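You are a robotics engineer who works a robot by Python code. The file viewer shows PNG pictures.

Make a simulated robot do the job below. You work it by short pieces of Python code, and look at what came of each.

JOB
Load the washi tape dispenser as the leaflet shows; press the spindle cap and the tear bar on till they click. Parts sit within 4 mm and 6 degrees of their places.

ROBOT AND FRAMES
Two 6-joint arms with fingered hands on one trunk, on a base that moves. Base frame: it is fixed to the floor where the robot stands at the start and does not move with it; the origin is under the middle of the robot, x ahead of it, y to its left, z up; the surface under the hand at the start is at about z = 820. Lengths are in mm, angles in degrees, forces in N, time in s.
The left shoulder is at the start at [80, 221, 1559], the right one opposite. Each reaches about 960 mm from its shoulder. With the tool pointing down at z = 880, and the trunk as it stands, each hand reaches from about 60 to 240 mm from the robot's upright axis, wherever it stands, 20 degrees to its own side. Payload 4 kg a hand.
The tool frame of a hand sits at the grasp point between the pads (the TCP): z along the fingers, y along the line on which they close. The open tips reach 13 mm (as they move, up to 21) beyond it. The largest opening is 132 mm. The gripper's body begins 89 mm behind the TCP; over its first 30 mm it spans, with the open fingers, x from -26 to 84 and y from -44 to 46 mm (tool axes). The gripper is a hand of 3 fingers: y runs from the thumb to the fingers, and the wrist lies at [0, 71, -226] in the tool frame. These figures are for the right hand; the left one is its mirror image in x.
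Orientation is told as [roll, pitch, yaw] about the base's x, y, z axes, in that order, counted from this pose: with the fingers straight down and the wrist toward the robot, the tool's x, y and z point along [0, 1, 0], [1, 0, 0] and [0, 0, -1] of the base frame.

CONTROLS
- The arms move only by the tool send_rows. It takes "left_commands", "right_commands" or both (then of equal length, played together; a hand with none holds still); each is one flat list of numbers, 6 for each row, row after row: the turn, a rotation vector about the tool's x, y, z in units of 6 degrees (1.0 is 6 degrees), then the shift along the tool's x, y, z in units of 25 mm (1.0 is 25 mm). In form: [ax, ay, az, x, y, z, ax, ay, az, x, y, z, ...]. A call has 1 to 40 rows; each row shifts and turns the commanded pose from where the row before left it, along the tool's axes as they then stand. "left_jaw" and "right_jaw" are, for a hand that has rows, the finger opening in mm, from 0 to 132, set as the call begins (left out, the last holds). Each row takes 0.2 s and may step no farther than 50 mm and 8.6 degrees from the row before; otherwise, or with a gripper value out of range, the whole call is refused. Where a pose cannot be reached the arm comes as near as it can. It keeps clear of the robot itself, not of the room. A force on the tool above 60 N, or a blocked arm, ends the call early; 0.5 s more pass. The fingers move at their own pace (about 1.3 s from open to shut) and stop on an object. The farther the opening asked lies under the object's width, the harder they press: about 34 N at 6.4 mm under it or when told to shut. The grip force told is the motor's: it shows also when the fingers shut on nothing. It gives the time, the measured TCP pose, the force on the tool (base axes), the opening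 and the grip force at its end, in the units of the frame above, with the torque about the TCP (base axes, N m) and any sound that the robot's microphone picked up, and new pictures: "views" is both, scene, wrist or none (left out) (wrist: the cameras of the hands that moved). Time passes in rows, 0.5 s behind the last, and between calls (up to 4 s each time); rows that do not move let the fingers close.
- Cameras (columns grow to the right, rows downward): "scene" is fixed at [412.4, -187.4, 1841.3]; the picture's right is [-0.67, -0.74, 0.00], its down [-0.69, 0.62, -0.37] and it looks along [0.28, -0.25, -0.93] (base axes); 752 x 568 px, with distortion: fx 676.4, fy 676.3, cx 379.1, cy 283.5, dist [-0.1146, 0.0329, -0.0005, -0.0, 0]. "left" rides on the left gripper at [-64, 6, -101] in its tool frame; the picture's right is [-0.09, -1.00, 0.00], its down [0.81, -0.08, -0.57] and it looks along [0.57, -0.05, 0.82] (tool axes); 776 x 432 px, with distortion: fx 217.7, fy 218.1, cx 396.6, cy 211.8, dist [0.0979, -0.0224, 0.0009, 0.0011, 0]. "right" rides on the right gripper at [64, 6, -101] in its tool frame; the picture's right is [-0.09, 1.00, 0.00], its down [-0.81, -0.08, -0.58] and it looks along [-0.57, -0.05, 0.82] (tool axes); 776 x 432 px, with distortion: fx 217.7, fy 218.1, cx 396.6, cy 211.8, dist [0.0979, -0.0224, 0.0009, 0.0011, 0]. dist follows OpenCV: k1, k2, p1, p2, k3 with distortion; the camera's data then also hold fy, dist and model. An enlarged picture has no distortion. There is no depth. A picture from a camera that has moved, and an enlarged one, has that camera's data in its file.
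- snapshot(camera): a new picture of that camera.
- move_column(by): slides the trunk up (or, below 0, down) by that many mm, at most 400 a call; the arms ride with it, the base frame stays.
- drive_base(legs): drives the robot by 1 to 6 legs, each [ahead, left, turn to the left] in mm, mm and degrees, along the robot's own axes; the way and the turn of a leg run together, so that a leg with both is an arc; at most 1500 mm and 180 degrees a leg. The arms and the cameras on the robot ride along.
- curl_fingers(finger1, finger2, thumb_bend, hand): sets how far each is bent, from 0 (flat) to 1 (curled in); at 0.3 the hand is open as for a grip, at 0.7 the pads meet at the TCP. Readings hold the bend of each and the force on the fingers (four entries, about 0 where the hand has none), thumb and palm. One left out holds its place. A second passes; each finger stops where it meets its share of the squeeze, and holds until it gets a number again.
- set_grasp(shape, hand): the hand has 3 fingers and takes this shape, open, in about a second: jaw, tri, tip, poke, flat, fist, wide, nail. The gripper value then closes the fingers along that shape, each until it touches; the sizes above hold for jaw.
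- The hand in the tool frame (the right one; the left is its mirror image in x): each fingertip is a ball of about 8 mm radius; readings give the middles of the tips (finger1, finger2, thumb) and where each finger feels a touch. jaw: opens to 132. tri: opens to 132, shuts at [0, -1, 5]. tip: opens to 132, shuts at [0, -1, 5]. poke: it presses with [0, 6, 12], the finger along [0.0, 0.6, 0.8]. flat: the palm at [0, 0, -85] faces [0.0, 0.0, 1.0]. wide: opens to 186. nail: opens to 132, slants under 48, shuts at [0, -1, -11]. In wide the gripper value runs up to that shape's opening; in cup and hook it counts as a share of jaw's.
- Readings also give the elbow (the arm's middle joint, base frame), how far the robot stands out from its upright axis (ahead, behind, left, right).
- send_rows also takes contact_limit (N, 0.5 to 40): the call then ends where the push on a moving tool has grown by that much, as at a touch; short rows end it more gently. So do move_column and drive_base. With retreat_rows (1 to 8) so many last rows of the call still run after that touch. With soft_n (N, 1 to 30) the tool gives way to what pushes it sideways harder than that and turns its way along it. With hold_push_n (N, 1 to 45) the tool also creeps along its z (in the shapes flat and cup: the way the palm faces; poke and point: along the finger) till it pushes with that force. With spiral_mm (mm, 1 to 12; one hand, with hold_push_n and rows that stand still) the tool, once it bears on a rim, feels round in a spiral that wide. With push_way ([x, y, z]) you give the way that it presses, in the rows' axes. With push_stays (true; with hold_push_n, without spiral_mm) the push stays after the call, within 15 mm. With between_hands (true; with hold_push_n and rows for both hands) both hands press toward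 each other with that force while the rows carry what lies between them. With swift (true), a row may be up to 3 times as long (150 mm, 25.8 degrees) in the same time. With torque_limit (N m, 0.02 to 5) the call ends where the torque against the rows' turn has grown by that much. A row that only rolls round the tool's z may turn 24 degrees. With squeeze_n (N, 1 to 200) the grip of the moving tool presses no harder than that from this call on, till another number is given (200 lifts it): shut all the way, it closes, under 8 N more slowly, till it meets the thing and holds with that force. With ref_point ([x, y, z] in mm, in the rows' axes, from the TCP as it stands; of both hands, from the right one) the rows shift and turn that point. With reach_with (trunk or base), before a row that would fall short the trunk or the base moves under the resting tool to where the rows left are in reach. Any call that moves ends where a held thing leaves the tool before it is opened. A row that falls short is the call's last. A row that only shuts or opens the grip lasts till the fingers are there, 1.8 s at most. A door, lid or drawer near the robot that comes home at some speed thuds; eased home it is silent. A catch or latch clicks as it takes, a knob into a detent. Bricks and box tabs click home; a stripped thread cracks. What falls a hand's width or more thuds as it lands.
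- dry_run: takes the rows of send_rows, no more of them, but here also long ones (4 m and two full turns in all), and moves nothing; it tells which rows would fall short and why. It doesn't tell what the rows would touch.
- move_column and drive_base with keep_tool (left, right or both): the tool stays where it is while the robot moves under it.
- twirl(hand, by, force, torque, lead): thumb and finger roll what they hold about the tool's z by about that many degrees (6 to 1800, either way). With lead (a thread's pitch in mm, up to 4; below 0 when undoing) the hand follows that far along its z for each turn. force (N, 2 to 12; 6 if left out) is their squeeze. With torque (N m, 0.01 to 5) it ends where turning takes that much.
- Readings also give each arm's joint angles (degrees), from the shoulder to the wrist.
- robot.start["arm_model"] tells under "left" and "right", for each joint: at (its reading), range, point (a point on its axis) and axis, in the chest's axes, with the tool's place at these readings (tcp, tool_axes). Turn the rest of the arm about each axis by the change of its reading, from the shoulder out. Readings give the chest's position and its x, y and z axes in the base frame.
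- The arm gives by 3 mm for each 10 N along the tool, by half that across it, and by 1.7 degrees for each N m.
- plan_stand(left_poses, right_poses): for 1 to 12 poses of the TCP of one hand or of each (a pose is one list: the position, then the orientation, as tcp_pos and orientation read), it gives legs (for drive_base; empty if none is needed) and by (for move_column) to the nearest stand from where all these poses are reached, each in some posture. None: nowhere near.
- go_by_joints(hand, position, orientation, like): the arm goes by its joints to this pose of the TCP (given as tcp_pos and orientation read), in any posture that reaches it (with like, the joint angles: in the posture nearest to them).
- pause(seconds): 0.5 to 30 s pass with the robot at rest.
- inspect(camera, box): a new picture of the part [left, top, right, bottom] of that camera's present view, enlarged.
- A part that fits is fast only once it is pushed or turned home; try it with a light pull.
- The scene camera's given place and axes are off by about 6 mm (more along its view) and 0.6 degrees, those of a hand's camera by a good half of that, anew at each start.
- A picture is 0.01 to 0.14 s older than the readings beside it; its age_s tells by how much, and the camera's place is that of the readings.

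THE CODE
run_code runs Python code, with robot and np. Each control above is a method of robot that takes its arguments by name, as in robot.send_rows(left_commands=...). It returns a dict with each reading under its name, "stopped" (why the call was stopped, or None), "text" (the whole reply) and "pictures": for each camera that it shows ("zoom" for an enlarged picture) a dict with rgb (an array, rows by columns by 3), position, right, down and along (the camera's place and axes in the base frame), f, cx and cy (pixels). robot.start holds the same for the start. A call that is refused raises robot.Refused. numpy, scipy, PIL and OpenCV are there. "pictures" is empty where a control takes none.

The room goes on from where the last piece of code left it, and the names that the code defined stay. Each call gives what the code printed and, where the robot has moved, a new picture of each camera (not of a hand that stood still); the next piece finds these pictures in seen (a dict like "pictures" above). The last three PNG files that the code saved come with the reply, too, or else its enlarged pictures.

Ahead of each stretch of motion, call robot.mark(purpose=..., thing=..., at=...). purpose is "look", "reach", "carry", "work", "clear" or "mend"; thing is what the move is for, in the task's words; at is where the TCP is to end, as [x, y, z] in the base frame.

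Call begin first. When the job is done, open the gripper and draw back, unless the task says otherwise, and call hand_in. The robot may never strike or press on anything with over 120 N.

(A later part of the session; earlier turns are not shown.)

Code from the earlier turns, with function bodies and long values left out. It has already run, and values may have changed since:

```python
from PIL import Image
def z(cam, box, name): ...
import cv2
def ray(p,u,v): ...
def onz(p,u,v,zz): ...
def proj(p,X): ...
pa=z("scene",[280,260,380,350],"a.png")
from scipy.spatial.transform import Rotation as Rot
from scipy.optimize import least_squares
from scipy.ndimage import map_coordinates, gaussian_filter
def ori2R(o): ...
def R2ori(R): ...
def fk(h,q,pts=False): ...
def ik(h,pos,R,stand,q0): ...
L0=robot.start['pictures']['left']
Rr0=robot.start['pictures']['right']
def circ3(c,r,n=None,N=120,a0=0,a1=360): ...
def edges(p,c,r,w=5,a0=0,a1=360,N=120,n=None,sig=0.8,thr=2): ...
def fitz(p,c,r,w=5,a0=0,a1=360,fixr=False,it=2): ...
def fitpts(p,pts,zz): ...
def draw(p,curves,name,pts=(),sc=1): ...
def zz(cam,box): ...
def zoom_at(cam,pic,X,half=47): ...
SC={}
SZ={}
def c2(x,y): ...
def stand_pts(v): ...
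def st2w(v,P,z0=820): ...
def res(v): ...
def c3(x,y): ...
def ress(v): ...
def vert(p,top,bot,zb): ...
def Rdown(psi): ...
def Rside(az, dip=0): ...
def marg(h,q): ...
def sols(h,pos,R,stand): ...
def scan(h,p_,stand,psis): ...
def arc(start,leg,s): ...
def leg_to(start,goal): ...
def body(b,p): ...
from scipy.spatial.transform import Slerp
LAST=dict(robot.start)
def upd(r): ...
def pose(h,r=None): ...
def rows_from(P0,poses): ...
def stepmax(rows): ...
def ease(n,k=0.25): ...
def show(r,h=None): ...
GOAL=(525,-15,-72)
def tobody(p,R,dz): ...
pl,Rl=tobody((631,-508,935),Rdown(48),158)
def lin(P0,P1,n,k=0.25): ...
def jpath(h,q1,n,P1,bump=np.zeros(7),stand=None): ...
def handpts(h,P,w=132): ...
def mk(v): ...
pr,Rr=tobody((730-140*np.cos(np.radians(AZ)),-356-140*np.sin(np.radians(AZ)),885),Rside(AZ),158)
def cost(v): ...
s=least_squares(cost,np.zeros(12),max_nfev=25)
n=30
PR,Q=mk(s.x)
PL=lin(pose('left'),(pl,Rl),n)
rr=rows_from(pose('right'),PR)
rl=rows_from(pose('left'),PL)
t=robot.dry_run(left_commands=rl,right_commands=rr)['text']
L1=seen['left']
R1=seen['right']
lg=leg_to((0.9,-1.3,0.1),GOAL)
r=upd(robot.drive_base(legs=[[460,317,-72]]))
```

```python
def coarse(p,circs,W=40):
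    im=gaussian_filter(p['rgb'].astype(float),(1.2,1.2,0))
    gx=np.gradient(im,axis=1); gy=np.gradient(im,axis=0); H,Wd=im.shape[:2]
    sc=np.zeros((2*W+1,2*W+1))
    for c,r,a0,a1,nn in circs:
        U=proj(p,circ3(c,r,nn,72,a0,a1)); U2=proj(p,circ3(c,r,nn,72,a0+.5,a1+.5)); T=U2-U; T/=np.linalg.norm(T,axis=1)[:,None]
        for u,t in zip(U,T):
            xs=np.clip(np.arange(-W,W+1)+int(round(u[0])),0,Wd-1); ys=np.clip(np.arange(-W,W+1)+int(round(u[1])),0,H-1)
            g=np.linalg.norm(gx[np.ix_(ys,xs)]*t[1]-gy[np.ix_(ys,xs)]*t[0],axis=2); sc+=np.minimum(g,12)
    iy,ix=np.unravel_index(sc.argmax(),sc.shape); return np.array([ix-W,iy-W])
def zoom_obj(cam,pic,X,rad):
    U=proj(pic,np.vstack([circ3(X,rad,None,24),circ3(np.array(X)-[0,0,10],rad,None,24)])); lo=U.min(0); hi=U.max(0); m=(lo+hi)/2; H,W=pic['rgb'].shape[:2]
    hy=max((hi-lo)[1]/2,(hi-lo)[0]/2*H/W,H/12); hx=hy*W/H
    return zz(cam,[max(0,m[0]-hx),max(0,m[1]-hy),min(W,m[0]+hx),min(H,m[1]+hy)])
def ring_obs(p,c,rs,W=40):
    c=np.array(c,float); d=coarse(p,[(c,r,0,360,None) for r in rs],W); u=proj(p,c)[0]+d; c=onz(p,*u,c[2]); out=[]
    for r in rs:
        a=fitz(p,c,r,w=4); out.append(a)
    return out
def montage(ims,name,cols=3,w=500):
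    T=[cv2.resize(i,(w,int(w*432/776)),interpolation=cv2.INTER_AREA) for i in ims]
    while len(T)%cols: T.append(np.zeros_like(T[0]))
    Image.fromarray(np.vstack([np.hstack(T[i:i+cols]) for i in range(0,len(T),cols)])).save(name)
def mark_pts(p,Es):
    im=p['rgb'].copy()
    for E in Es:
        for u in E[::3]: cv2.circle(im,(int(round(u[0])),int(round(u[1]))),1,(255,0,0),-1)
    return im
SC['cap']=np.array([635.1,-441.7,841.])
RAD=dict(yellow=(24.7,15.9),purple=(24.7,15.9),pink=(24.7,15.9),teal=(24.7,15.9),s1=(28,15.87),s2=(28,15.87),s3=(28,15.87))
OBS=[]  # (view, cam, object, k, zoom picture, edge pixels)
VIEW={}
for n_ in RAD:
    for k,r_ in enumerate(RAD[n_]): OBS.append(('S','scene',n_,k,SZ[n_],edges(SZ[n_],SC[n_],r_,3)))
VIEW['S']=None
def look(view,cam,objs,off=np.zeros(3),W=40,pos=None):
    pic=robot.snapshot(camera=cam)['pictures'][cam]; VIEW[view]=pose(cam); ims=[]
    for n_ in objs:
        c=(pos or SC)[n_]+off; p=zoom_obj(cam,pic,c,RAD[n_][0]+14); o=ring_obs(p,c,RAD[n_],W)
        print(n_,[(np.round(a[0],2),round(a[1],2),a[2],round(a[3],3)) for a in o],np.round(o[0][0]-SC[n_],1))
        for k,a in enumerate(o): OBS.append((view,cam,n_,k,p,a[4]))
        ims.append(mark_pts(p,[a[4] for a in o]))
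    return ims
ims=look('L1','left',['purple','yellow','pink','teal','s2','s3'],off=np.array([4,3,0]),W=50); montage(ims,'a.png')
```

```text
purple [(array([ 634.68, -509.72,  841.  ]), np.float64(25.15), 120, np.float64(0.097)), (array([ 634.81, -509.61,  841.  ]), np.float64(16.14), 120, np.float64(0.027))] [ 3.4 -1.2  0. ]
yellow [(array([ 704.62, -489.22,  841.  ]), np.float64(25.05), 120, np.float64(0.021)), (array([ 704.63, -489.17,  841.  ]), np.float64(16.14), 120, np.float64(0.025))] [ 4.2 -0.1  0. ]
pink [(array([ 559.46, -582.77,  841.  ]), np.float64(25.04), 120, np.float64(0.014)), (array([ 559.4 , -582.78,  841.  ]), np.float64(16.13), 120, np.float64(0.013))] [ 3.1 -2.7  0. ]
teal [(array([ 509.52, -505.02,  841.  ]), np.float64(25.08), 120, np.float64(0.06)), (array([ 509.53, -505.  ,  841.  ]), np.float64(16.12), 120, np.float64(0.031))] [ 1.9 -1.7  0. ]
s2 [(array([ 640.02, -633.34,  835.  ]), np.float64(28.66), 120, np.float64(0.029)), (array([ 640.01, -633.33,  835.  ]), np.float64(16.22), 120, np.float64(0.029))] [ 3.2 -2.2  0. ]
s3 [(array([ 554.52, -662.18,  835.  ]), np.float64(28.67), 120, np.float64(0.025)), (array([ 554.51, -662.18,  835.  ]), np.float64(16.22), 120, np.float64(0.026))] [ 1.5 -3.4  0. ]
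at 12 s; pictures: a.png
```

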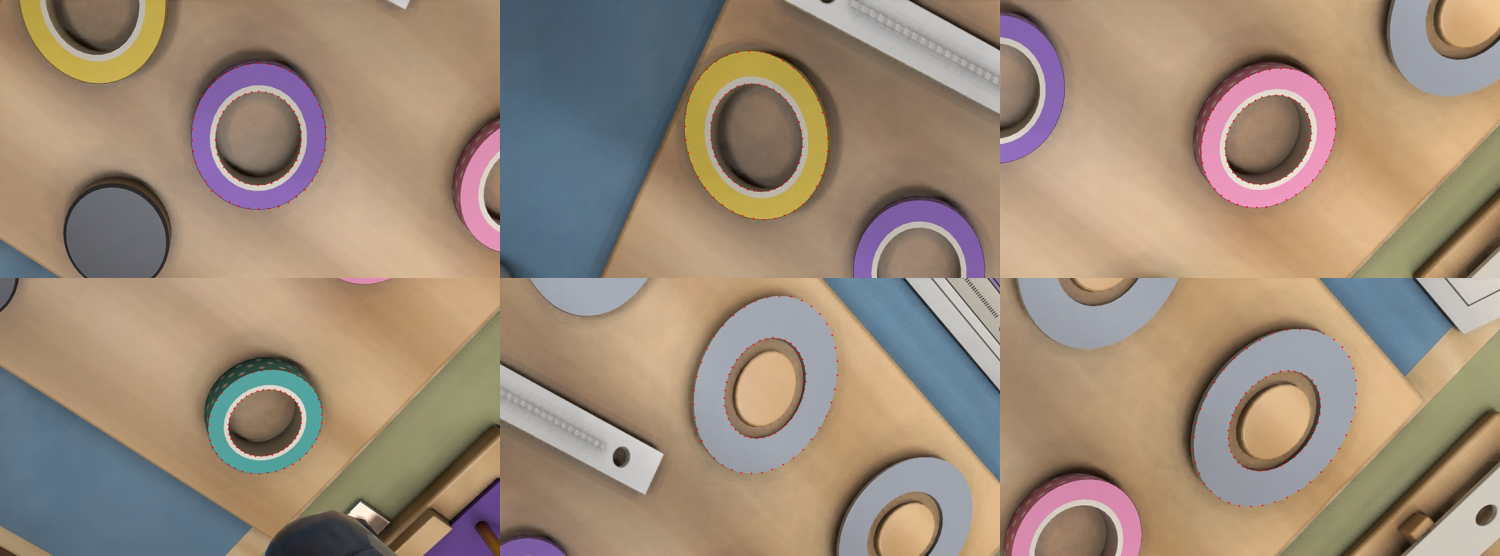

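```python
RAD['cap']=(20.9,)
ims=look('R1','right',['yellow'],off=np.array([3,0,0]),W=50)
picR=robot.snapshot(camera='right')['pictures']['right']; picL=robot.snapshot(camera='left')['pictures']['left']
KEEP={}
KEEP['R1_sp']=zz('right',[350,212,480,284]); KEEP['R1_st']=zz('right',[365,168,495,240]); KEEP['L1_sp']=zz('left',[200,76,330,148]); KEEP['L1_bar']=zz('left',[340,0,470,72]); KEEP['L1_cap']=zz('left',[300,92,430,164])
robot.mark(purpose='reach',thing='purple roll',at=[633,-497,934])
r=upd(robot.move_column(by=-158)); show(r)
montage([KEEP[k]['rgb'] for k in KEEP]+ims,'a.png')
```

```text
yellow [(array([ 700.65, -492.  ,  841.  ]), np.float64(24.73), 120, np.float64(0.071)), (array([ 700.65, -492.01,  841.  ]), np.float64(15.89), 120, np.float64(0.061))] [ 0.2 -2.9  0. ]
stopped: None t 14.2
left [633.0, -495.2, 936.0] [-0.2, 0.2, 48.3] F [0.3, 0.2, 0.1] T [0.0, -0.03, -0.01] w 59.1 g 0.1 
   tips [[-12.2, 37.3, 5.6], [12.0, 36.6, 4.7], [0.3, -38.9, 4.2]] ff [0.0, 0.1, 0.0, 0.0, 0.1, 0.1] q [-28.6, 11.3, 0.0, 105.2, 19.8, -81.1, 151.7]
right [606.9, -280.4, 884.9] [89.8, -0.1, -118.0] F [-0.2, -0.4, 0.1] T [-0.01, 0.01, -0.01] w 132.0 g 0.1 
   tips [[11.7, 74.1, 4.8], [-11.6, 73.7, 4.4], [0.4, -74.6, 4.2]] ff [0.1, 0.1, 0.1, 0.0, 0.1, 0.0] q [-5.7, -36.7, 0.0, 98.7, 95.5, -79.4, -28.4]
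  | robot x, y, heading: [525.1, -9.7, -72.0]
  | chest position: [522.2, -9.6, 1402.9]
at 14 s; pictures: scene, right, left, a.png
```

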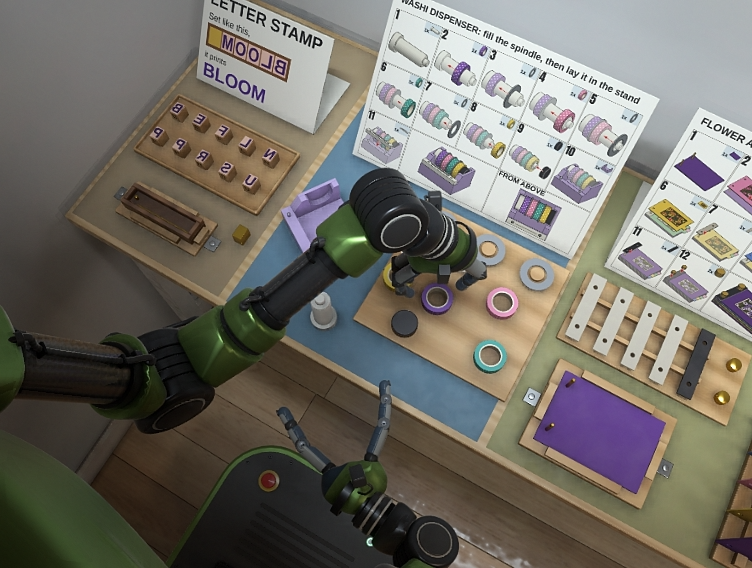

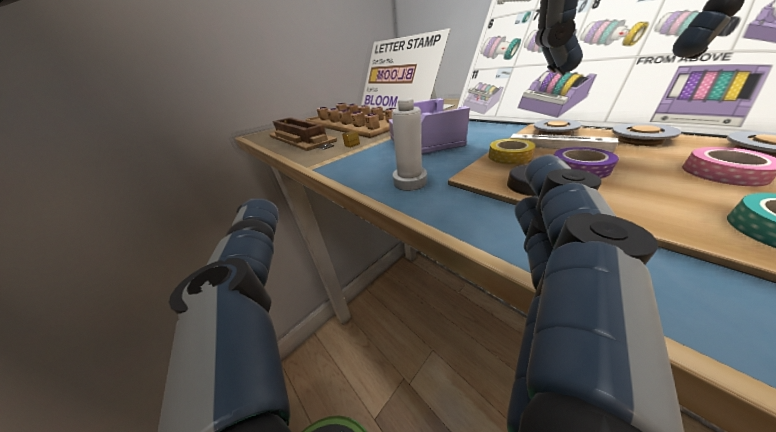

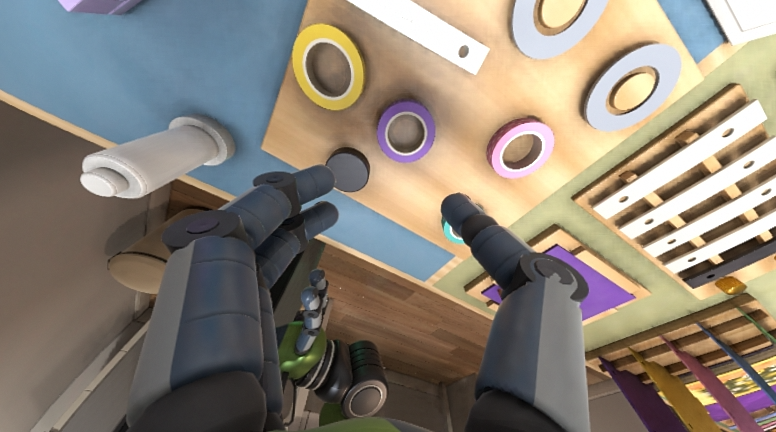

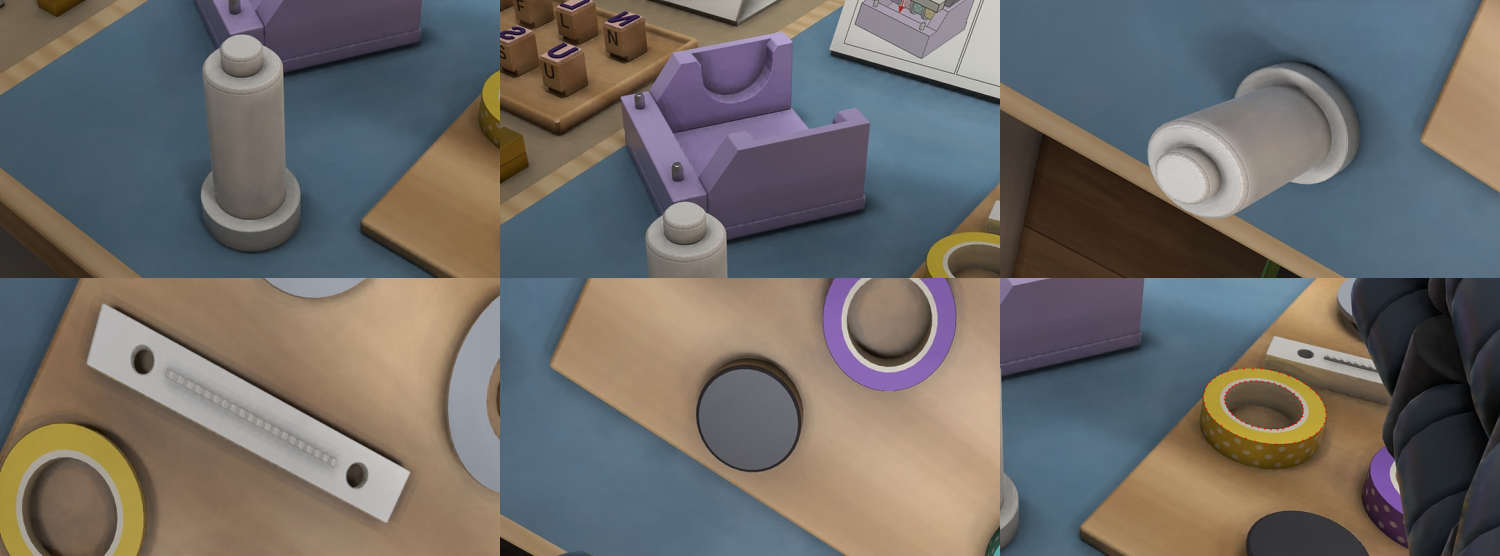

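```python
ims=look('L2','left',['purple','yellow','pink','s3'],off=np.array([3,-1,2]),W=50); montage(ims,'a.png',cols=2)
KEEP['R2_sp']=zz('right',[320,94,500,194]); KEEP['R2_s']=zz('right',[520,105,690,200]); KEEP['L2_sp']=zz('left',[70,105,250,205]); VIEW['R2']=pose('right')
Image.fromarray(KEEP['R2_sp']['rgb']).save('b.png'); Image.fromarray(KEEP['R2_s']['rgb']).save('c.png')
```

```text
purple [(array([ 635.37, -510.58,  843.  ]), np.float64(24.96), 116, np.float64(0.069)), (array([ 635.49, -510.55,  843.  ]), np.float64(16.0), 120, np.float64(0.023))] [ 4. -2.  2.]
yellow [(array([ 704.7 , -490.47,  843.  ]), np.float64(24.85), 119, np.float64(0.012)), (array([ 704.72, -490.44,  843.  ]), np.float64(15.99), 120, np.float64(0.011))] [ 4.3 -1.4  2. ]
pink [(array([ 560.69, -583.  ,  843.  ]), np.float64(24.84), 120, np.float64(0.02)), (array([ 560.65, -583.  ,  843.  ]), np.float64(15.99), 120, np.float64(0.021))] [ 4.4 -2.9  2. ]
s3 [(array([ 554.67, -662.9 ,  837.  ]), np.float64(28.66), 118, np.float64(0.03)), (array([ 554.67, -662.91,  837.  ]), np.float64(16.21), 120, np.float64(0.021))] [ 1.7 -4.2  2. ]
at 14 s; pictures: a.png, b.png, c.png
```

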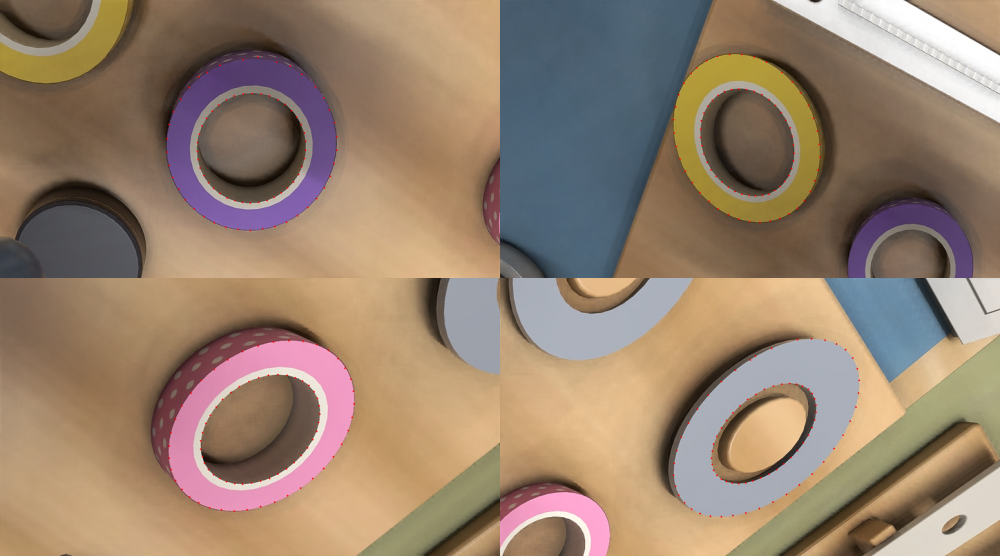

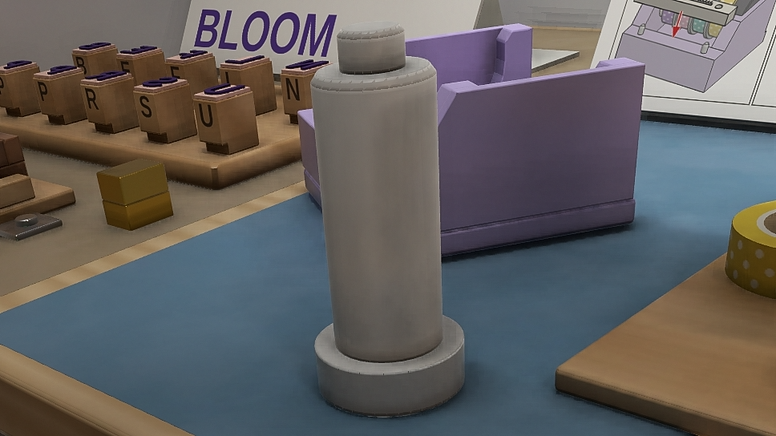

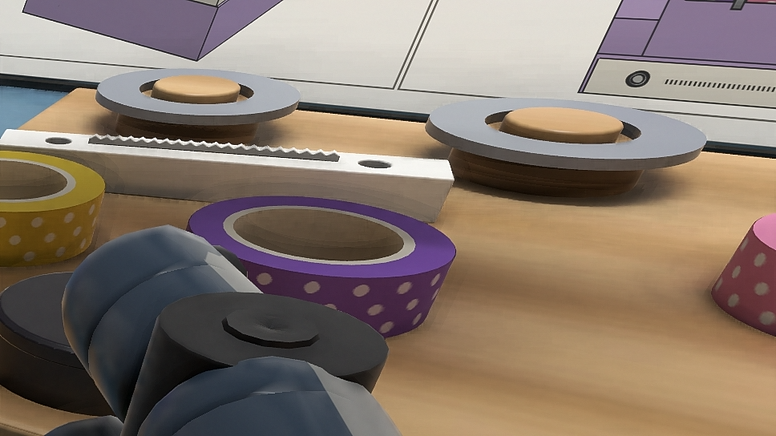

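```python
picL=robot.snapshot(camera='left')['pictures']['left']
pf=zz('left',[280,150,490,267]); P,R=pose('left')
def sph(p,C,r,N=60):
    o=np.array(p['position']); d=C-o; D=np.linalg.norm(d); n=d/D
    return circ3(C-n*r*r/D,r*np.sqrt(1-r*r/D/D),n,N)
draw(pf,[sph(pf,P+R@np.array(t),8) for t in LAST['left_fingertips']],'a.png',sc=2)
print(R.T@(pf['position']-P),R.T@pf['along'],R.T@pf['right'],pf['f'])
```

```text
[ -65.93    3.31 -100.08] [ 0.57 -0.05  0.82] [-0.09 -1.    0.  ] 818.4
at 14 s; pictures: a.png
```

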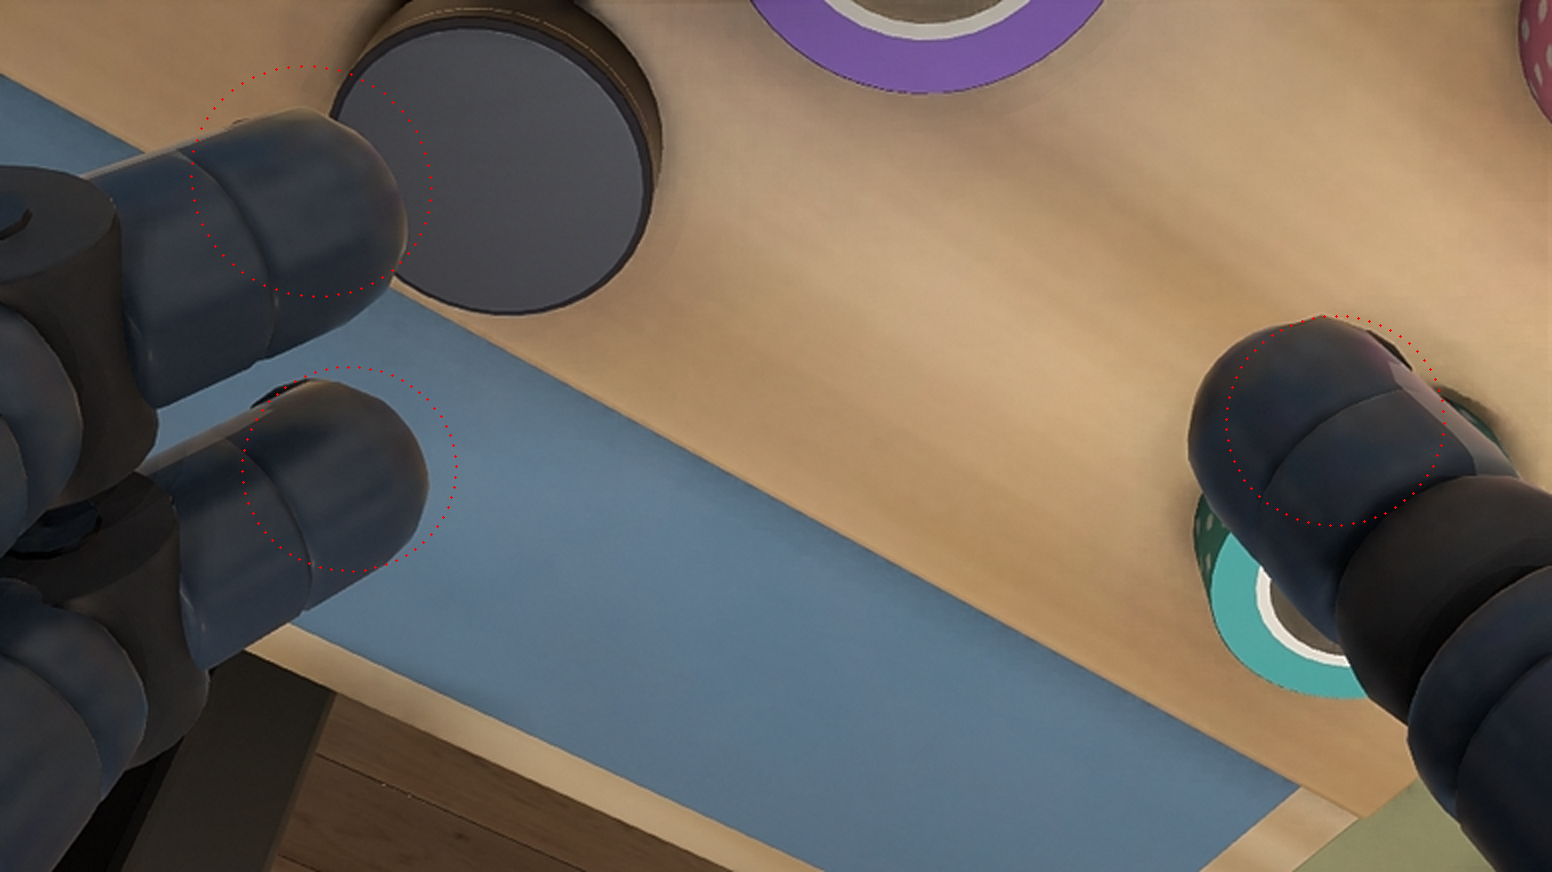

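```python
np.set_printoptions(precision=3)
def rel(p,PR): P,R=PR; return R.T@(p['position']-P),R.T@p['right'],R.T@p['along']
print('L0',*rel(L0,pose('left',robot.start))); print('La',*rel(L1,(np.array([498.2,-48.6,1092.2]),ori2R([0.2,0,120])))); print('L1',*rel(KEEP['L1_sp'],VIEW['L1'])); print('L2',*rel(KEEP['L2_sp'],VIEW['L2']))
print('R0',*rel(Rr0,pose('right',robot.start))); print('R1',*rel(KEEP['R1_sp'],VIEW['R1'])); print('R2',*rel(KEEP['R2_sp'],VIEW['R2']))
r=robot.snapshot(camera='left'); print(r['text']); print(r['pictures']['left']['position'],KEEP['L2_sp']['position'],seen['left']['position'])
print(robot.dry_run(left_commands=[0]*6,right_commands=[0]*6)['text'])
for h in ('left','right'):
    P,R=pose(h); print([np.round(P+R@np.array(t),1) for t in LAST[h+'_fingertips']])
```

```text
L0 [ -64.222    4.222 -102.02 ] [-0.091 -0.996 -0.001] [ 0.574 -0.053  0.817]
La [ -63.344    4.331 -102.022] [-0.093 -0.996 -0.001] [ 0.573 -0.054  0.818]
L1 [ -65.265    4.458 -102.902] [-0.09  -0.996  0.   ] [ 0.572 -0.052  0.818]
L2 [ -65.935    3.305 -100.083] [-0.089 -0.996  0.001] [ 0.574 -0.051  0.817]
R0 [  64.756    4.622 -101.883] [-0.093  0.996 -0.002] [-0.575 -0.051  0.817]
R1 [  65.061    5.952 -101.208] [-0.094  0.996 -0.   ] [-0.571 -0.054  0.819]
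R2 [  64.738    6.434 -100.723] [-0.094  0.996  0.001] [-0.573 -0.055  0.818]
taken
[ 684.4 -536.1 1036.3] [ 684.4 -536.1 1036.3] [ 684.4 -536.1 1036.3]
every row is in reach
left fingertips at the last pose, as now bent (base frame): [[666.0, -477.0, 929.0], [648.0, -461.0, 929.0], [606.0, -526.0, 931.0]]
right fingertips at the last pose, as now bent (base frame): [[577.0, -348.0, 896.0], [577.0, -348.0, 872.0], [646.0, -216.0, 884.0]]
[array([ 666.9, -475.5,  930.3]), array([ 648.4, -459.9,  931.1]), array([ 606.9, -524.1,  931.9])]
[array([ 576.4, -348.1,  896.7]), array([ 576.1, -347.5,  873.4]), array([ 645.6, -216.5,  885.2])]
at 14 s; pictures: scene
```

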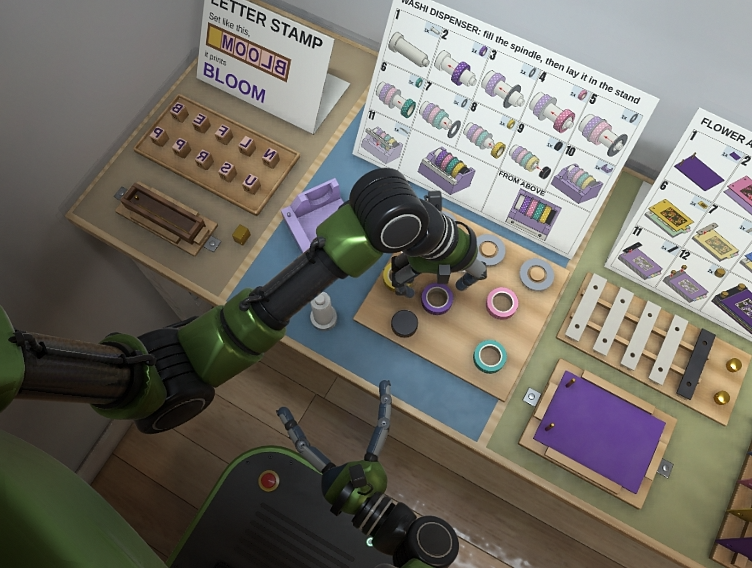

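```python
def camR(p): return np.stack([p['right'],p['down'],p['along']],1)
def orth(M): U,_,Vt=np.linalg.svd(M); return U@Vt
MT={'left':np.array([-64.5,5.0,-101.4]),'right':np.array([64.6,5.8,-101.2])}
MR={'left':orth(np.mean([pp[1].T@camR(p) for p,pp in [(L0,pose('left',robot.start)),(KEEP['L1_sp'],VIEW['L1']),(KEEP['L2_sp'],VIEW['L2'])]],0)),
    'right':orth(np.mean([pp[1].T@camR(p) for p,pp in [(Rr0,pose('right',robot.start)),(KEEP['R1_sp'],VIEW['R1']),(KEEP['R2_sp'],VIEW['R2'])]],0))}
def tool_of(h,p):
    R=orth(camR(p))@MR[h].T; return np.array(p['position'])-R@MT[h],R
for k in ('L1_sp','L2_sp'): P,R=tool_of('left',KEEP[k]); print(k,P,R2ori(R))
for k in ('R1_sp','R2_sp'): P,R=tool_of('right',KEEP[k]); print(k,P,R2ori(R))
def corr(p,c):   # c: shift (cam axes), turn (deg, cam axes)
    q=dict(p); C=orth(camR(p)); q['position']=np.array(p['position'])+C@c[:3]; C2=C@Rot.from_rotvec(np.radians(c[3:6])).as_matrix()
    q['right'],q['down'],q['along']=C2.T; return q
def rays(p,E):
    D=np.outer((E[:,0]-p['cx'])/p['f'],p['right'])+np.outer((E[:,1]-p['cy'])/p['f'],p['down'])+p['along']; return D/np.linalg.norm(D,axis=1)[:,None]
tipsil=[np.array(a,float)/2-0.25 for a in ([(300,108),(345,121),(385,158),(405,205),(406,240),(392,280),(350,320)],[(315,379),(365,393),(405,425),(426,468),(424,510),(398,552),(360,578)],[(1322,316),(1270,328),(1225,358),(1195,400),(1188,440),(1197,480)])]
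TIPS=np.array([[-12,37.0,5.1],[12,37.0,5.1],[0,-38.6,4.2]])
def tipres(c,rt=8):
    q=corr(pf,c); P,R=tool_of('left',pf); out=[]
    for E,t in zip(tipsil,TIPS):
        D=rays(q,E); w=P+R@t-q['position']; out+=list(np.linalg.norm(np.cross(D,w),axis=1)-rt)
    return np.array(out)
s=least_squares(lambda v:tipres(np.r_[v[:3],0,0,0],v[3]),[0,0,0,8]); print('tips only',s.x,MR['left']@s.x[:3],s.fun.std())
objs=['purple','yellow','pink','teal','s1','s2','s3']
def bundle(usetips=True):
    views=sorted({o[0] for o in OBS}-{'S'}); cams=['scene','left','right']
    x0=np.r_[np.zeros(18),np.zeros(6*len(views)),np.concatenate([SC[n][:2] for n in objs]),843,843,24.75,16,28,16]
    def un(v):
        C={c:v[6*i:6*i+6] for i,c in enumerate(cams)}; k=18; V={w:v[k+6*i:k+6*i+6] for i,w in enumerate(views)}; V['S']=np.zeros(6); k+=6*len(views)
        O={n:np.r_[v[k+2*i:k+2*i+2],v[-5] if n[0]=='s' else v[-6]] for i,n in enumerate(objs)}; return C,V,O
    def f(v):
        C,V,O=un(v); out=[]
        for view,cam,n,k,p,E in OBS:
            if n not in O: continue
            q=corr(p,C[cam]+V[view]); D=rays(q,E[::4]); X=q['position']+D*((O[n][2]-q['position'][2])/D[:,2])[:,None]
            r=v[-4+k] if n[0]!='s' else v[-2+k]; out.append((np.linalg.norm(X[:,:2]-O[n][:2],axis=1)-r)/0.15)
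        pri=[C['scene']/[6,6,10,.6,.6,.6],C['left']/[3,3,3,.35,.35,.35],C['right']/[3,3,3,.35,.35,.35]]+[V[w]/[.4,.4,.4,.06,.06,.06] for w in views]
        if usetips: pri.append(tipres(C['left'])/0.8)
        d=np.concatenate(out); d=np.sign(d)*np.sqrt(np.log1p(d*d)); return np.concatenate([d]+pri)
    s=least_squares(f,x0,x_scale='jac'); C,V,O=un(s.x); return C,V,O,s
CAL,V,O,s=bundle(); print(CAL,'\n',V,'\n',O,s.x[-4:],s.cost)
```

```text
L1_sp [ 633.121 -497.382 1093.522] [-0.173  0.185 48.308]
L2_sp [ 632.964 -497.278  934.74 ] [-0.155  0.16  48.253]
R1_sp [ 607.987 -281.582 1043.025] [  89.849   -0.082 -117.994]
R2_sp [ 607.087 -280.993  885.002] [  89.777   -0.055 -117.917]
tips only [ 4.092 -3.333 -0.202  8.275] [-3.199 -3.819  1.754] 0.41721877853817874
{'scene': array([-1.537, -1.957, -7.69 ,  0.242,  0.154, -0.217]), 'left': array([ 4.256, -3.142, -1.044, -0.043, -0.123,  0.211]), 'right': array([-0.314, -0.286,  1.231,  0.387,  0.002, -0.174])} 
 {'L1': array([ 0.338, -0.447, -0.123, -0.016, -0.035,  0.011]), 'L2': array([-0.322,  0.461,  0.141,  0.013,  0.029, -0.015]), 'R1': array([-0.006, -0.005,  0.022,  0.011,  0.   , -0.005]), 'S': array([0., 0., 0., 0., 0., 0.])} 
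 {'purple': array([ 634.999, -515.061,  841.278]), 'yellow': array([ 704.657, -495.117,  841.278]), 'pink': array([ 559.528, -587.606,  841.278]), 'teal': array([ 510.136, -509.893,  841.278]), 's1': array([ 724.466, -609.293,  839.37 ]), 's2': array([ 640.094, -637.26 ,  839.37 ]), 's3': array([ 555.833, -665.292,  839.37 ])} [24.973 16.074 28.23  15.983] 81.99215834964367
at 14 s; pictures: none, as the robot has not moved
```

```python
np.set_printoptions(precision=2)
def cur(h):
    return tool_of(h,robot.snapshot(camera=h)['pictures'][h])
def spline(P0,ways,n,k=0.25):
    """smooth path through waypoints (corner-rounded), orientation slerped over the whole length"""
    from scipy.ndimage import gaussian_filter1d
    pts=np.array([P0[0]]+[w[0] for w in ways],float); d=np.r_[0,np.cumsum(np.linalg.norm(np.diff(pts,axis=0),axis=1)+1e-6)]
    sl=Slerp(d,Rot.from_matrix([P0[1]]+[w[1] for w in ways])); out=[]
    for s in ease(n,k):
        t=min(s,1)*d[-1]; out.append((np.array([np.interp(t,d,pts[:,i]) for i in range(3)]),sl(t).as_matrix()))
    return out
def go(h,path,P0=None,check=True,**kw):
    P0=P0 or cur(h); rows=rows_from(P0,path)+[0.]*6*kw.pop('hold',0); sm=stepmax(rows); assert sm[0]<8.6 and sm[1]<50,sm
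    if check:
        t=robot.dry_run(**{h+'_commands':rows})['text']
        if not t.startswith('every'): print(t); return None
    jaw=kw.pop('jaw',None)
    if jaw is not None: kw[h+'_jaw']=jaw
    r=upd(robot.send_rows(**{h+'_commands':rows},**kw)); show(r,h); P=cur(h); print('  cam pose',P[0],R2ori(P[1]),'err',P[0]-path[-1][0]); return r
O['cap']=SC['cap']+(O['purple']-SC['purple'])
for psi in (44,46,48,50,52):
    T=O['purple']+(Rdown(psi)@np.array([[-12,34.5,0],[12,34.5,0],[0,-37,0]]).T).T
    print(psi,[round(np.linalg.norm((T-O[n])[:,:2],axis=1).min()-r_-8,1) for n,r_ in (('yellow',25),('cap',21),('purple',25))])
R48=Rdown(48); tgt=O['purple']-R48@np.array([0,0.5,0]); tgt[2]=862
robot.mark(purpose='reach',thing='purple roll',at=[float(tgt[0]),float(tgt[1]),841.5])
P0=cur('left'); r=go('left',lin(P0,(tgt,R48),5),P0,jaw=56)
```

```text
44 [np.float64(3.8), np.float64(7.5), np.float64(3.5)]
46 [np.float64(4.2), np.float64(6.6), np.float64(3.5)]
48 [np.float64(4.7), np.float64(5.8), np.float64(3.5)]
50 [np.float64(5.3), np.float64(5.0), np.float64(3.5)]
52 [np.float64(6.0), np.float64(4.2), np.float64(3.5)]
stopped: None t 15.6
left [634.7, -515.3, 861.4] [0.1, 0.0, 48.2] F [0.9, -0.1, 1.5] T [-0.01, 0.03, 0.01] w 55.9 g 0.1 
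   tips [[-12.8, 36.4, 4.4], [11.5, 35.7, 5.8], [0.2, -37.3, 4.2]] ff [0.1, 0.1, 0.0, 0.1, 0.0, 0.0] q [-28.0, 11.4, 0.0, 92.4, 21.3, -69.7, 146.7]
  | left joints allow a turn about the tool's z of: [80.0, -20.0]
  | robot x, y, heading: [525.1, -9.7, -72.0]
  | chest position: [522.2, -9.8, 1402.9]
  cam pose [ 632.66 -515.66  860.74] [-0.14 -0.03 48.42] err [-2.   -0.23 -1.26]
at 16 s; pictures: scene, left
```

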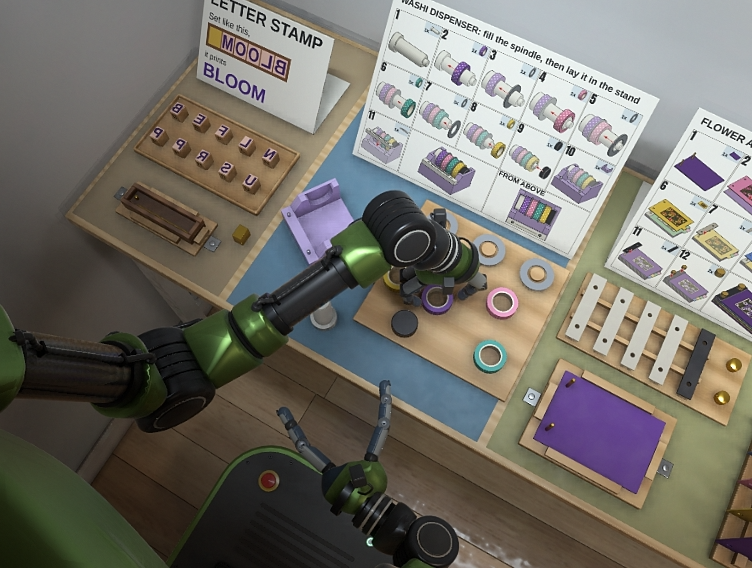

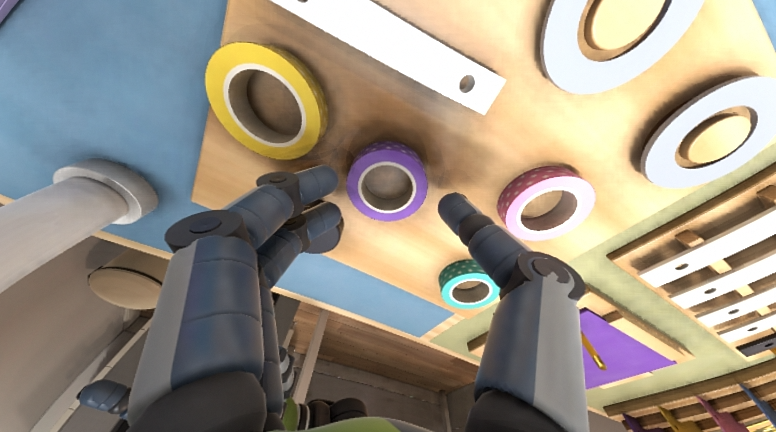

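```python
def cc(cam,p): return corr(p,CAL[cam])
def look(view,cam,names,W=30,store=True):
    pic=robot.snapshot(camera=cam)['pictures'][cam]; VIEW[view]=pose(cam); ims=[]
    for n_ in names:
        p=zoom_obj(cam,cc(cam,pic),O[n_],RAD[n_][0]+8); o=ring_obs(cc(cam,p),O[n_],RAD[n_],W)
        print(n_,[(np.round(a[0]-O[n_],2)[:2],round(a[1],2),a[2],round(a[3],3)) for a in o])
        for k,a in enumerate(o):
            if store: OBS.append((view,cam,n_,k,p,a[4]))
        ims.append(mark_pts(p,[a[4] for a in o]))
    return ims
for n_ in ('yellow','purple','pink','teal'): RAD[n_]=(24.95,16.05)
for n_ in ('s1','s2','s3'): RAD[n_]=(28.25,16.0)
ims=look('L3','left',['purple','yellow','pink','s3']); montage(ims,'a.png',cols=2)
def bundle(sp=0.9,sr=0.12):
    views=sorted({o[0] for o in OBS}-{'S'}); cams=['scene','left','right']
    x0=np.r_[np.concatenate([CAL[c] for c in cams]),np.zeros(6*len(views)),np.concatenate([O[n][:2] for n in objs]),O['purple'][2],O['s1'][2],24.95,16,28.2,16]
    def un(v):
        C={c:v[6*i:6*i+6] for i,c in enumerate(cams)}; k=18; V={w:v[k+6*i:k+6*i+6] for i,w in enumerate(views)}; V['S']=np.zeros(6); k+=6*len(views)
        O={n:np.r_[v[k+2*i:k+2*i+2],v[-5] if n[0]=='s' else v[-6]] for i,n in enumerate(objs)}; return C,V,O
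    def f(v):
        C,V,O=un(v); out=[]
        for view,cam,n,k,p,E in OBS:
            if n not in O: continue
            q=corr(p,C[cam]+V[view]); D=rays(q,E[::4]); X=q['position']+D*((O[n][2]-q['position'][2])/D[:,2])[:,None]
            r=v[-4+k] if n[0]!='s' else v[-2+k]; out.append((np.linalg.norm(X[:,:2]-O[n][:2],axis=1)-r)/0.15)
        pri=[C['scene']/[6,6,10,.6,.6,.6],C['left']/[3,3,3,.35,.35,.35],C['right']/[3,3,3,.35,.35,.35]]+[V[w]/[sp,sp,sp,sr,sr,sr] for w in views]
        pri.append(tipres(C['left'],8.2)/0.8)
        d=np.concatenate(out); d=np.sign(d)*np.sqrt(np.log1p(d*d)); return np.concatenate([d]+pri)
    s=least_squares(f,x0,x_scale='jac'); C,V,O_=un(s.x); return C,V,O_,s
CAL,V,O2,s=bundle(); O.update(O2); print(CAL,'\n',V,'\n',O,s.x[-4:],s.cost)
def true_tool(view):
    o=[o for o in OBS if o[0]==view][0]; h=o[1]; p=o[4]
    q=corr(p,CAL[h]+V[view]); Cm=MR[h]@Rot.from_rotvec(np.radians(CAL[h][3:])).as_matrix(); R=camR(q)@Cm.T
    return q['position']-R@(MT[h]+MR[h]@CAL[h][:3]),R
for v_ in ('L1','L2','L3'): P,R=true_tool(v_); print(v_,P,R2ori(R),'read',VIEW[v_][0])
P,R=true_tool('L3'); print('purple in tool',R.T@(O['purple']-P))
```

```text
purple [(array([-1.24,  0.02]), np.float64(25.16), 116, np.float64(0.048)), (array([-1.18,  0.02]), np.float64(16.14), 120, np.float64(0.029))]
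yellow [(array([-0.98,  0.28]), np.float64(25.08), 118, np.float64(0.008)), (array([-0.97,  0.3 ]), np.float64(16.13), 120, np.float64(0.006))]
pink [(array([-1.4 , -0.48]), np.float64(25.12), 119, np.float64(0.029)), (array([-1.41, -0.47]), np.float64(16.16), 120, np.float64(0.033))]
s3 [(array([-1.17, -0.84]), np.float64(28.36), 120, np.float64(0.03)), (array([-1.18, -0.86]), np.float64(16.04), 120, np.float64(0.038))]
{'scene': array([-0.24, -1.67, -4.12,  0.24,  0.12, -0.25]), 'left': array([ 4.33, -3.27, -0.35, -0.05, -0.14,  0.21]), 'right': array([ 0.34, -0.14,  1.77,  0.36,  0.02, -0.15])} 
 {'L1': array([ 0.64, -0.58,  0.18, -0.06, -0.02, -0.04]), 'L2': array([-0.19,  0.91,  0.1 ,  0.02,  0.06, -0.05]), 'L3': array([-0.45, -0.18, -0.23,  0.02, -0.07,  0.08]), 'R1': array([ 0.03, -0.01,  0.16,  0.04,  0.  , -0.02]), 'S': array([0., 0., 0., 0., 0., 0.])} 
 {'purple': array([ 634.57, -514.96,  841.69]), 'yellow': array([ 703.94, -495.05,  841.69]), 'pink': array([ 559.44, -587.27,  841.69]), 'teal': array([ 510.17, -509.89,  841.69]), 's1': array([ 723.76, -608.77,  839.75]), 's2': array([ 639.73, -636.68,  839.75]), 's3': array([ 555.81, -664.65,  839.75]), 'cap': array([ 638.78, -448.23,  841.28])} [24.88 16.01 28.12 15.92] 91.24002096255998
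L1 [ 632.99 -498.03 1093.11] [-0.11  0.15 48.33] read [ 632.8 -496.4 1092.1]
L2 [ 632.38 -496.77  935.16] [-0.18  0.18 48.33] read [ 633.  -495.2  936. ]
L3 [ 633.28 -515.38  860.8 ] [-0.16 -0.04 48.31] read [ 634.7 -515.3  861.4]
purple in tool [-0.64  1.15 19.11]
at 16 s; pictures: a.png
```

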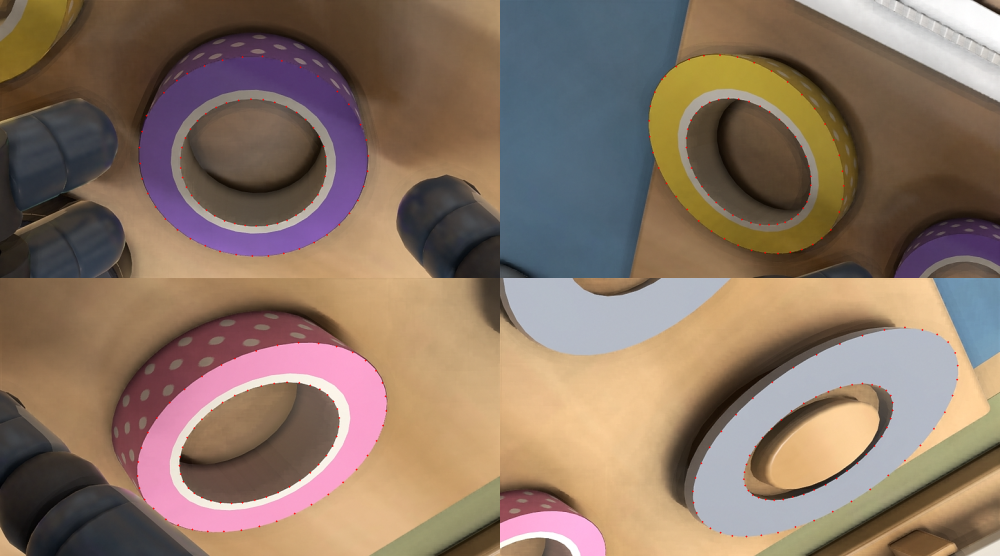

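```python
def rel_move(h,d,n,rot=(0,0,0),**kw):
    S=np.diff(np.r_[0,ease(n)]); rows=[]
    for s_ in S: rows+=[float(x) for x in np.r_[np.array(rot)*s_/6,np.array(d)*s_/25]]
    rows+=[0.]*6*kw.pop('hold',0); jaw=kw.pop('jaw',None)
    if jaw is not None: kw[h+'_jaw']=jaw
    r=upd(robot.send_rows(**{h+'_commands':rows},**kw)); show(r,h); return r
def grip(h,w,**kw):
    r=upd(robot.send_rows(**{h+'_commands':[0.]*6,h+'_jaw':w},**kw)); show(r,h); return r
r=rel_move('left',(-0.6,0.6,19.0),3,contact_limit=6)
if not r['stopped']: r=grip('left',0,squeeze_n=12)
ims=look('L4','left',['yellow','pink','s3']); ims+=look('L4','left',['purple'],store=False); montage(ims,'a.png',cols=2)
```

```text
stopped: None t 16.9
left [635.1, -515.0, 843.4] [-0.1, 0.0, 48.0] F [-0.2, -0.3, 0.7] T [0.02, 0.02, -0.02] w 55.9 g 0.0 
   tips [[-12.8, 36.4, 4.4], [11.5, 35.7, 5.8], [0.2, -37.3, 4.2]] ff [0.0, 0.0, 0.1, 0.0, 0.0, 0.0] q [-27.9, 11.0, 0.0, 89.8, 21.9, -66.9, 145.3]
  | left joints allow a turn about the tool's z of: [90.0, -20.0]
  | robot x, y, heading: [525.1, -9.7, -72.0]
  | chest position: [522.2, -9.7, 1402.9]
stopped: None t 18.3
left [635.2, -514.9, 843.3] [-0.1, 0.1, 48.2] F [0.0, -0.4, -0.2] T [0.02, 0.03, 0.01] w 43.5 g 11.8 
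   tips [[-12.2, 29.7, 4.7], [12.6, 30.2, 5.2], [0.0, -28.8, 3.6]] ff [6.1, 5.7, 0.0, 0.0, 11.4, 0.1] q [-27.9, 11.0, 0.0, 89.8, 21.9, -66.9, 145.3]
  | left joints allow a turn about the tool's z of: [90.0, -20.0]
  | robot x, y, heading: [525.1, -9.7, -72.0]
  | chest position: [522.2, -9.7, 1402.9]
yellow [(array([0.54, 1.13]), np.float64(25.05), 112, np.float64(0.014)), (array([0.54, 1.15]), np.float64(16.12), 120, np.float64(0.007))]
pink [(array([-0.9 ,  0.47]), np.float64(25.18), 100, np.float64(0.029)), (array([-0.88,  0.45]), np.float64(16.18), 120, np.float64(0.033))]
s3 [(array([-1.  , -0.41]), np.float64(28.45), 95, np.float64(0.043)), (array([-1.02, -0.41]), np.float64(16.09), 120, np.float64(0.031))]
purple [(array([0.7 , 1.96]), np.float64(25.22), 103, np.float64(0.103)), (array([0.7 , 2.02]), np.float64(16.22), 120, np.float64(0.075))]
at 18 s; pictures: scene, left, a.png
```

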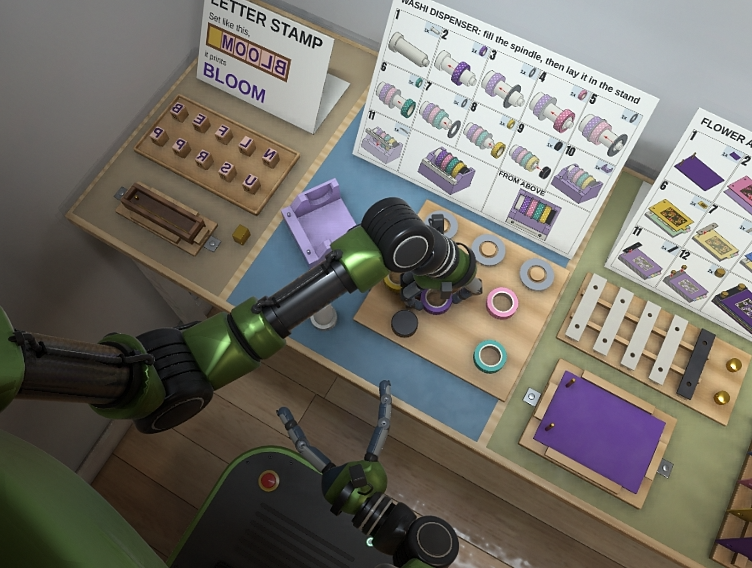

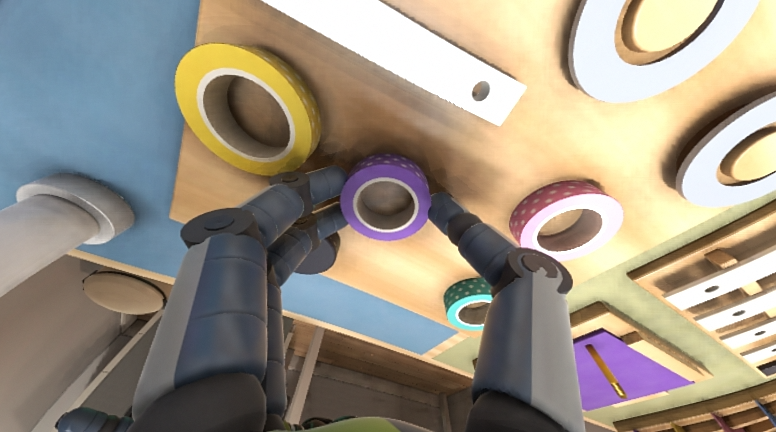

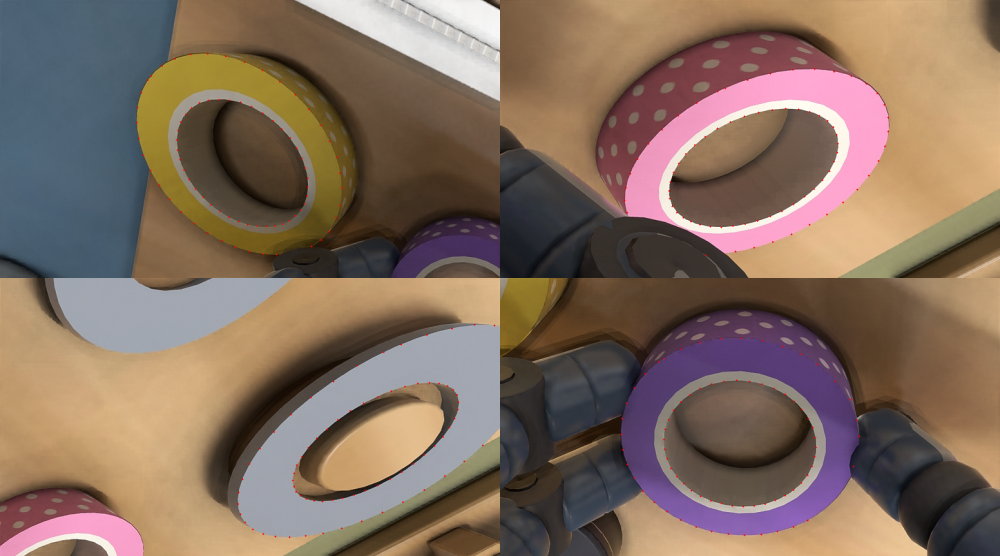

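```python
CAL,V,O2,s=bundle(); O.update(O2); print(CAL['left'],V['L4'],O['purple'],s.x[-4:])
for v_ in ('L3','L4'): P,R=true_tool(v_); print(v_,P,R2ori(R),'read',VIEW[v_][0])
def line_edges(p,A,B,w=5,N=30,sig=0.8,thr=1.0):
    im=gaussian_filter(p['rgb'].astype(float),(sig,sig,0)); U=proj(p,np.linspace(A,B,N)); t=U[-1]-U[0]; t/=np.linalg.norm(t); nn=np.array([t[1],-t[0]]); s=np.arange(-w,w+.01,.25); out=[]; H,W=im.shape[:2]
    for u in U:
        P=u+np.outer(s,nn)
        if P.min()<1 or P[:,0].max()>W-2 or P[:,1].max()>H-2: continue
        v=np.stack([map_coordinates(im[...,k],[P[:,1],P[:,0]],order=1) for k in range(3)],1)
        g=np.convolve(np.linalg.norm(np.gradient(v,.25,axis=0),axis=1),np.ones(5)/5,'same'); i=g.argmax()
        if g[i]>thr and 2<i<len(s)-3: out.append(P[i])
    return np.array(out)
def cyl_sides(p,c,r,z0,z1,w=10):
    """silhouette of an upright cylinder: gives azimuth of its axis from the camera and the distance by its width"""
    o=p['position']; d=np.array(c[:2])-o[:2]; D=np.linalg.norm(d); az=np.arctan2(d[1],d[0]); al=np.arcsin(r/D); A=[];Es=[]
    for sg in (1,-1):
        t=o[:2]+np.sqrt(D*D-r*r)*np.array([np.cos(az+sg*al),np.sin(az+sg*al)]); E=line_edges(p,np.r_[t,z0],np.r_[t,z1],w); Es.append(E)
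        Dd=rays(p,E); a=np.arctan2(Dd[:,1],Dd[:,0]); A.append(np.median((a-az+np.pi)%(2*np.pi)-np.pi)+az)
    az2=(A[0]+A[1])/2; return o[:2],az2,D*np.sin((A[0]-A[1])/2),(az2-az)*D,Es
SP=np.array([734.,-362.])
V['R2']=np.zeros(6); ims=[]; LN=[]
for nm,p in [('S',corr(pa,CAL['scene'])),('L1',corr(KEEP['L1_sp'],CAL['left']+V['L1'])),('L2',corr(KEEP['L2_sp'],CAL['left']+V['L2'])),('R1',corr(KEEP['R1_sp'],CAL['right']+V['R1'])),('R2',corr(KEEP['R2_sp'],CAL['right']))]:
    o,az,r_,off,Es=cyl_sides(p,SP,15,865,895,14); print(nm,round(r_,2),round(off,2),np.degrees(az)); ims.append(mark_pts(p,Es+[proj(p,circ3(np.r_[SP,h],rr_,None,90)) for h,rr_ in ((833,21),(914,7))])); LN.append((o,az))
montage(ims,'a.png',cols=3)
A=np.array([[np.sin(a),-np.cos(a)] for o,a in LN[:3]]); b=np.array([A_@o for A_,(o,a) in zip(A,LN[:3])]); print(np.linalg.lstsq(A,b,rcond=None)[:2])
```

```text
[ 4.38 -3.3  -0.32 -0.06 -0.16  0.19] [ 0.64 -0.3   0.37  0.   -0.04 -0.05] [ 634.74 -514.81  842.2 ] [24.84 15.98 28.07 15.89]
L3 [ 633.37 -515.16  861.13] [-0.16 -0.02 48.31] read [ 634.7 -515.3  861.4]
L4 [ 634.79 -514.71  842.61] [-0.19  0.02 48.29] read [ 635.2 -514.9  843.3]
S 15.27 0.63 -28.394196794775542
L1 15.15 0.15 74.60659418277571
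L2 15.16 0.26 74.34569015737767
R1 15.22 0.9 -29.11354520485552
R2 15.32 0.64 -29.16067968878671
(array([ 733.99, -361.27]), array([0.01]))
at 18 s; pictures: a.png
```

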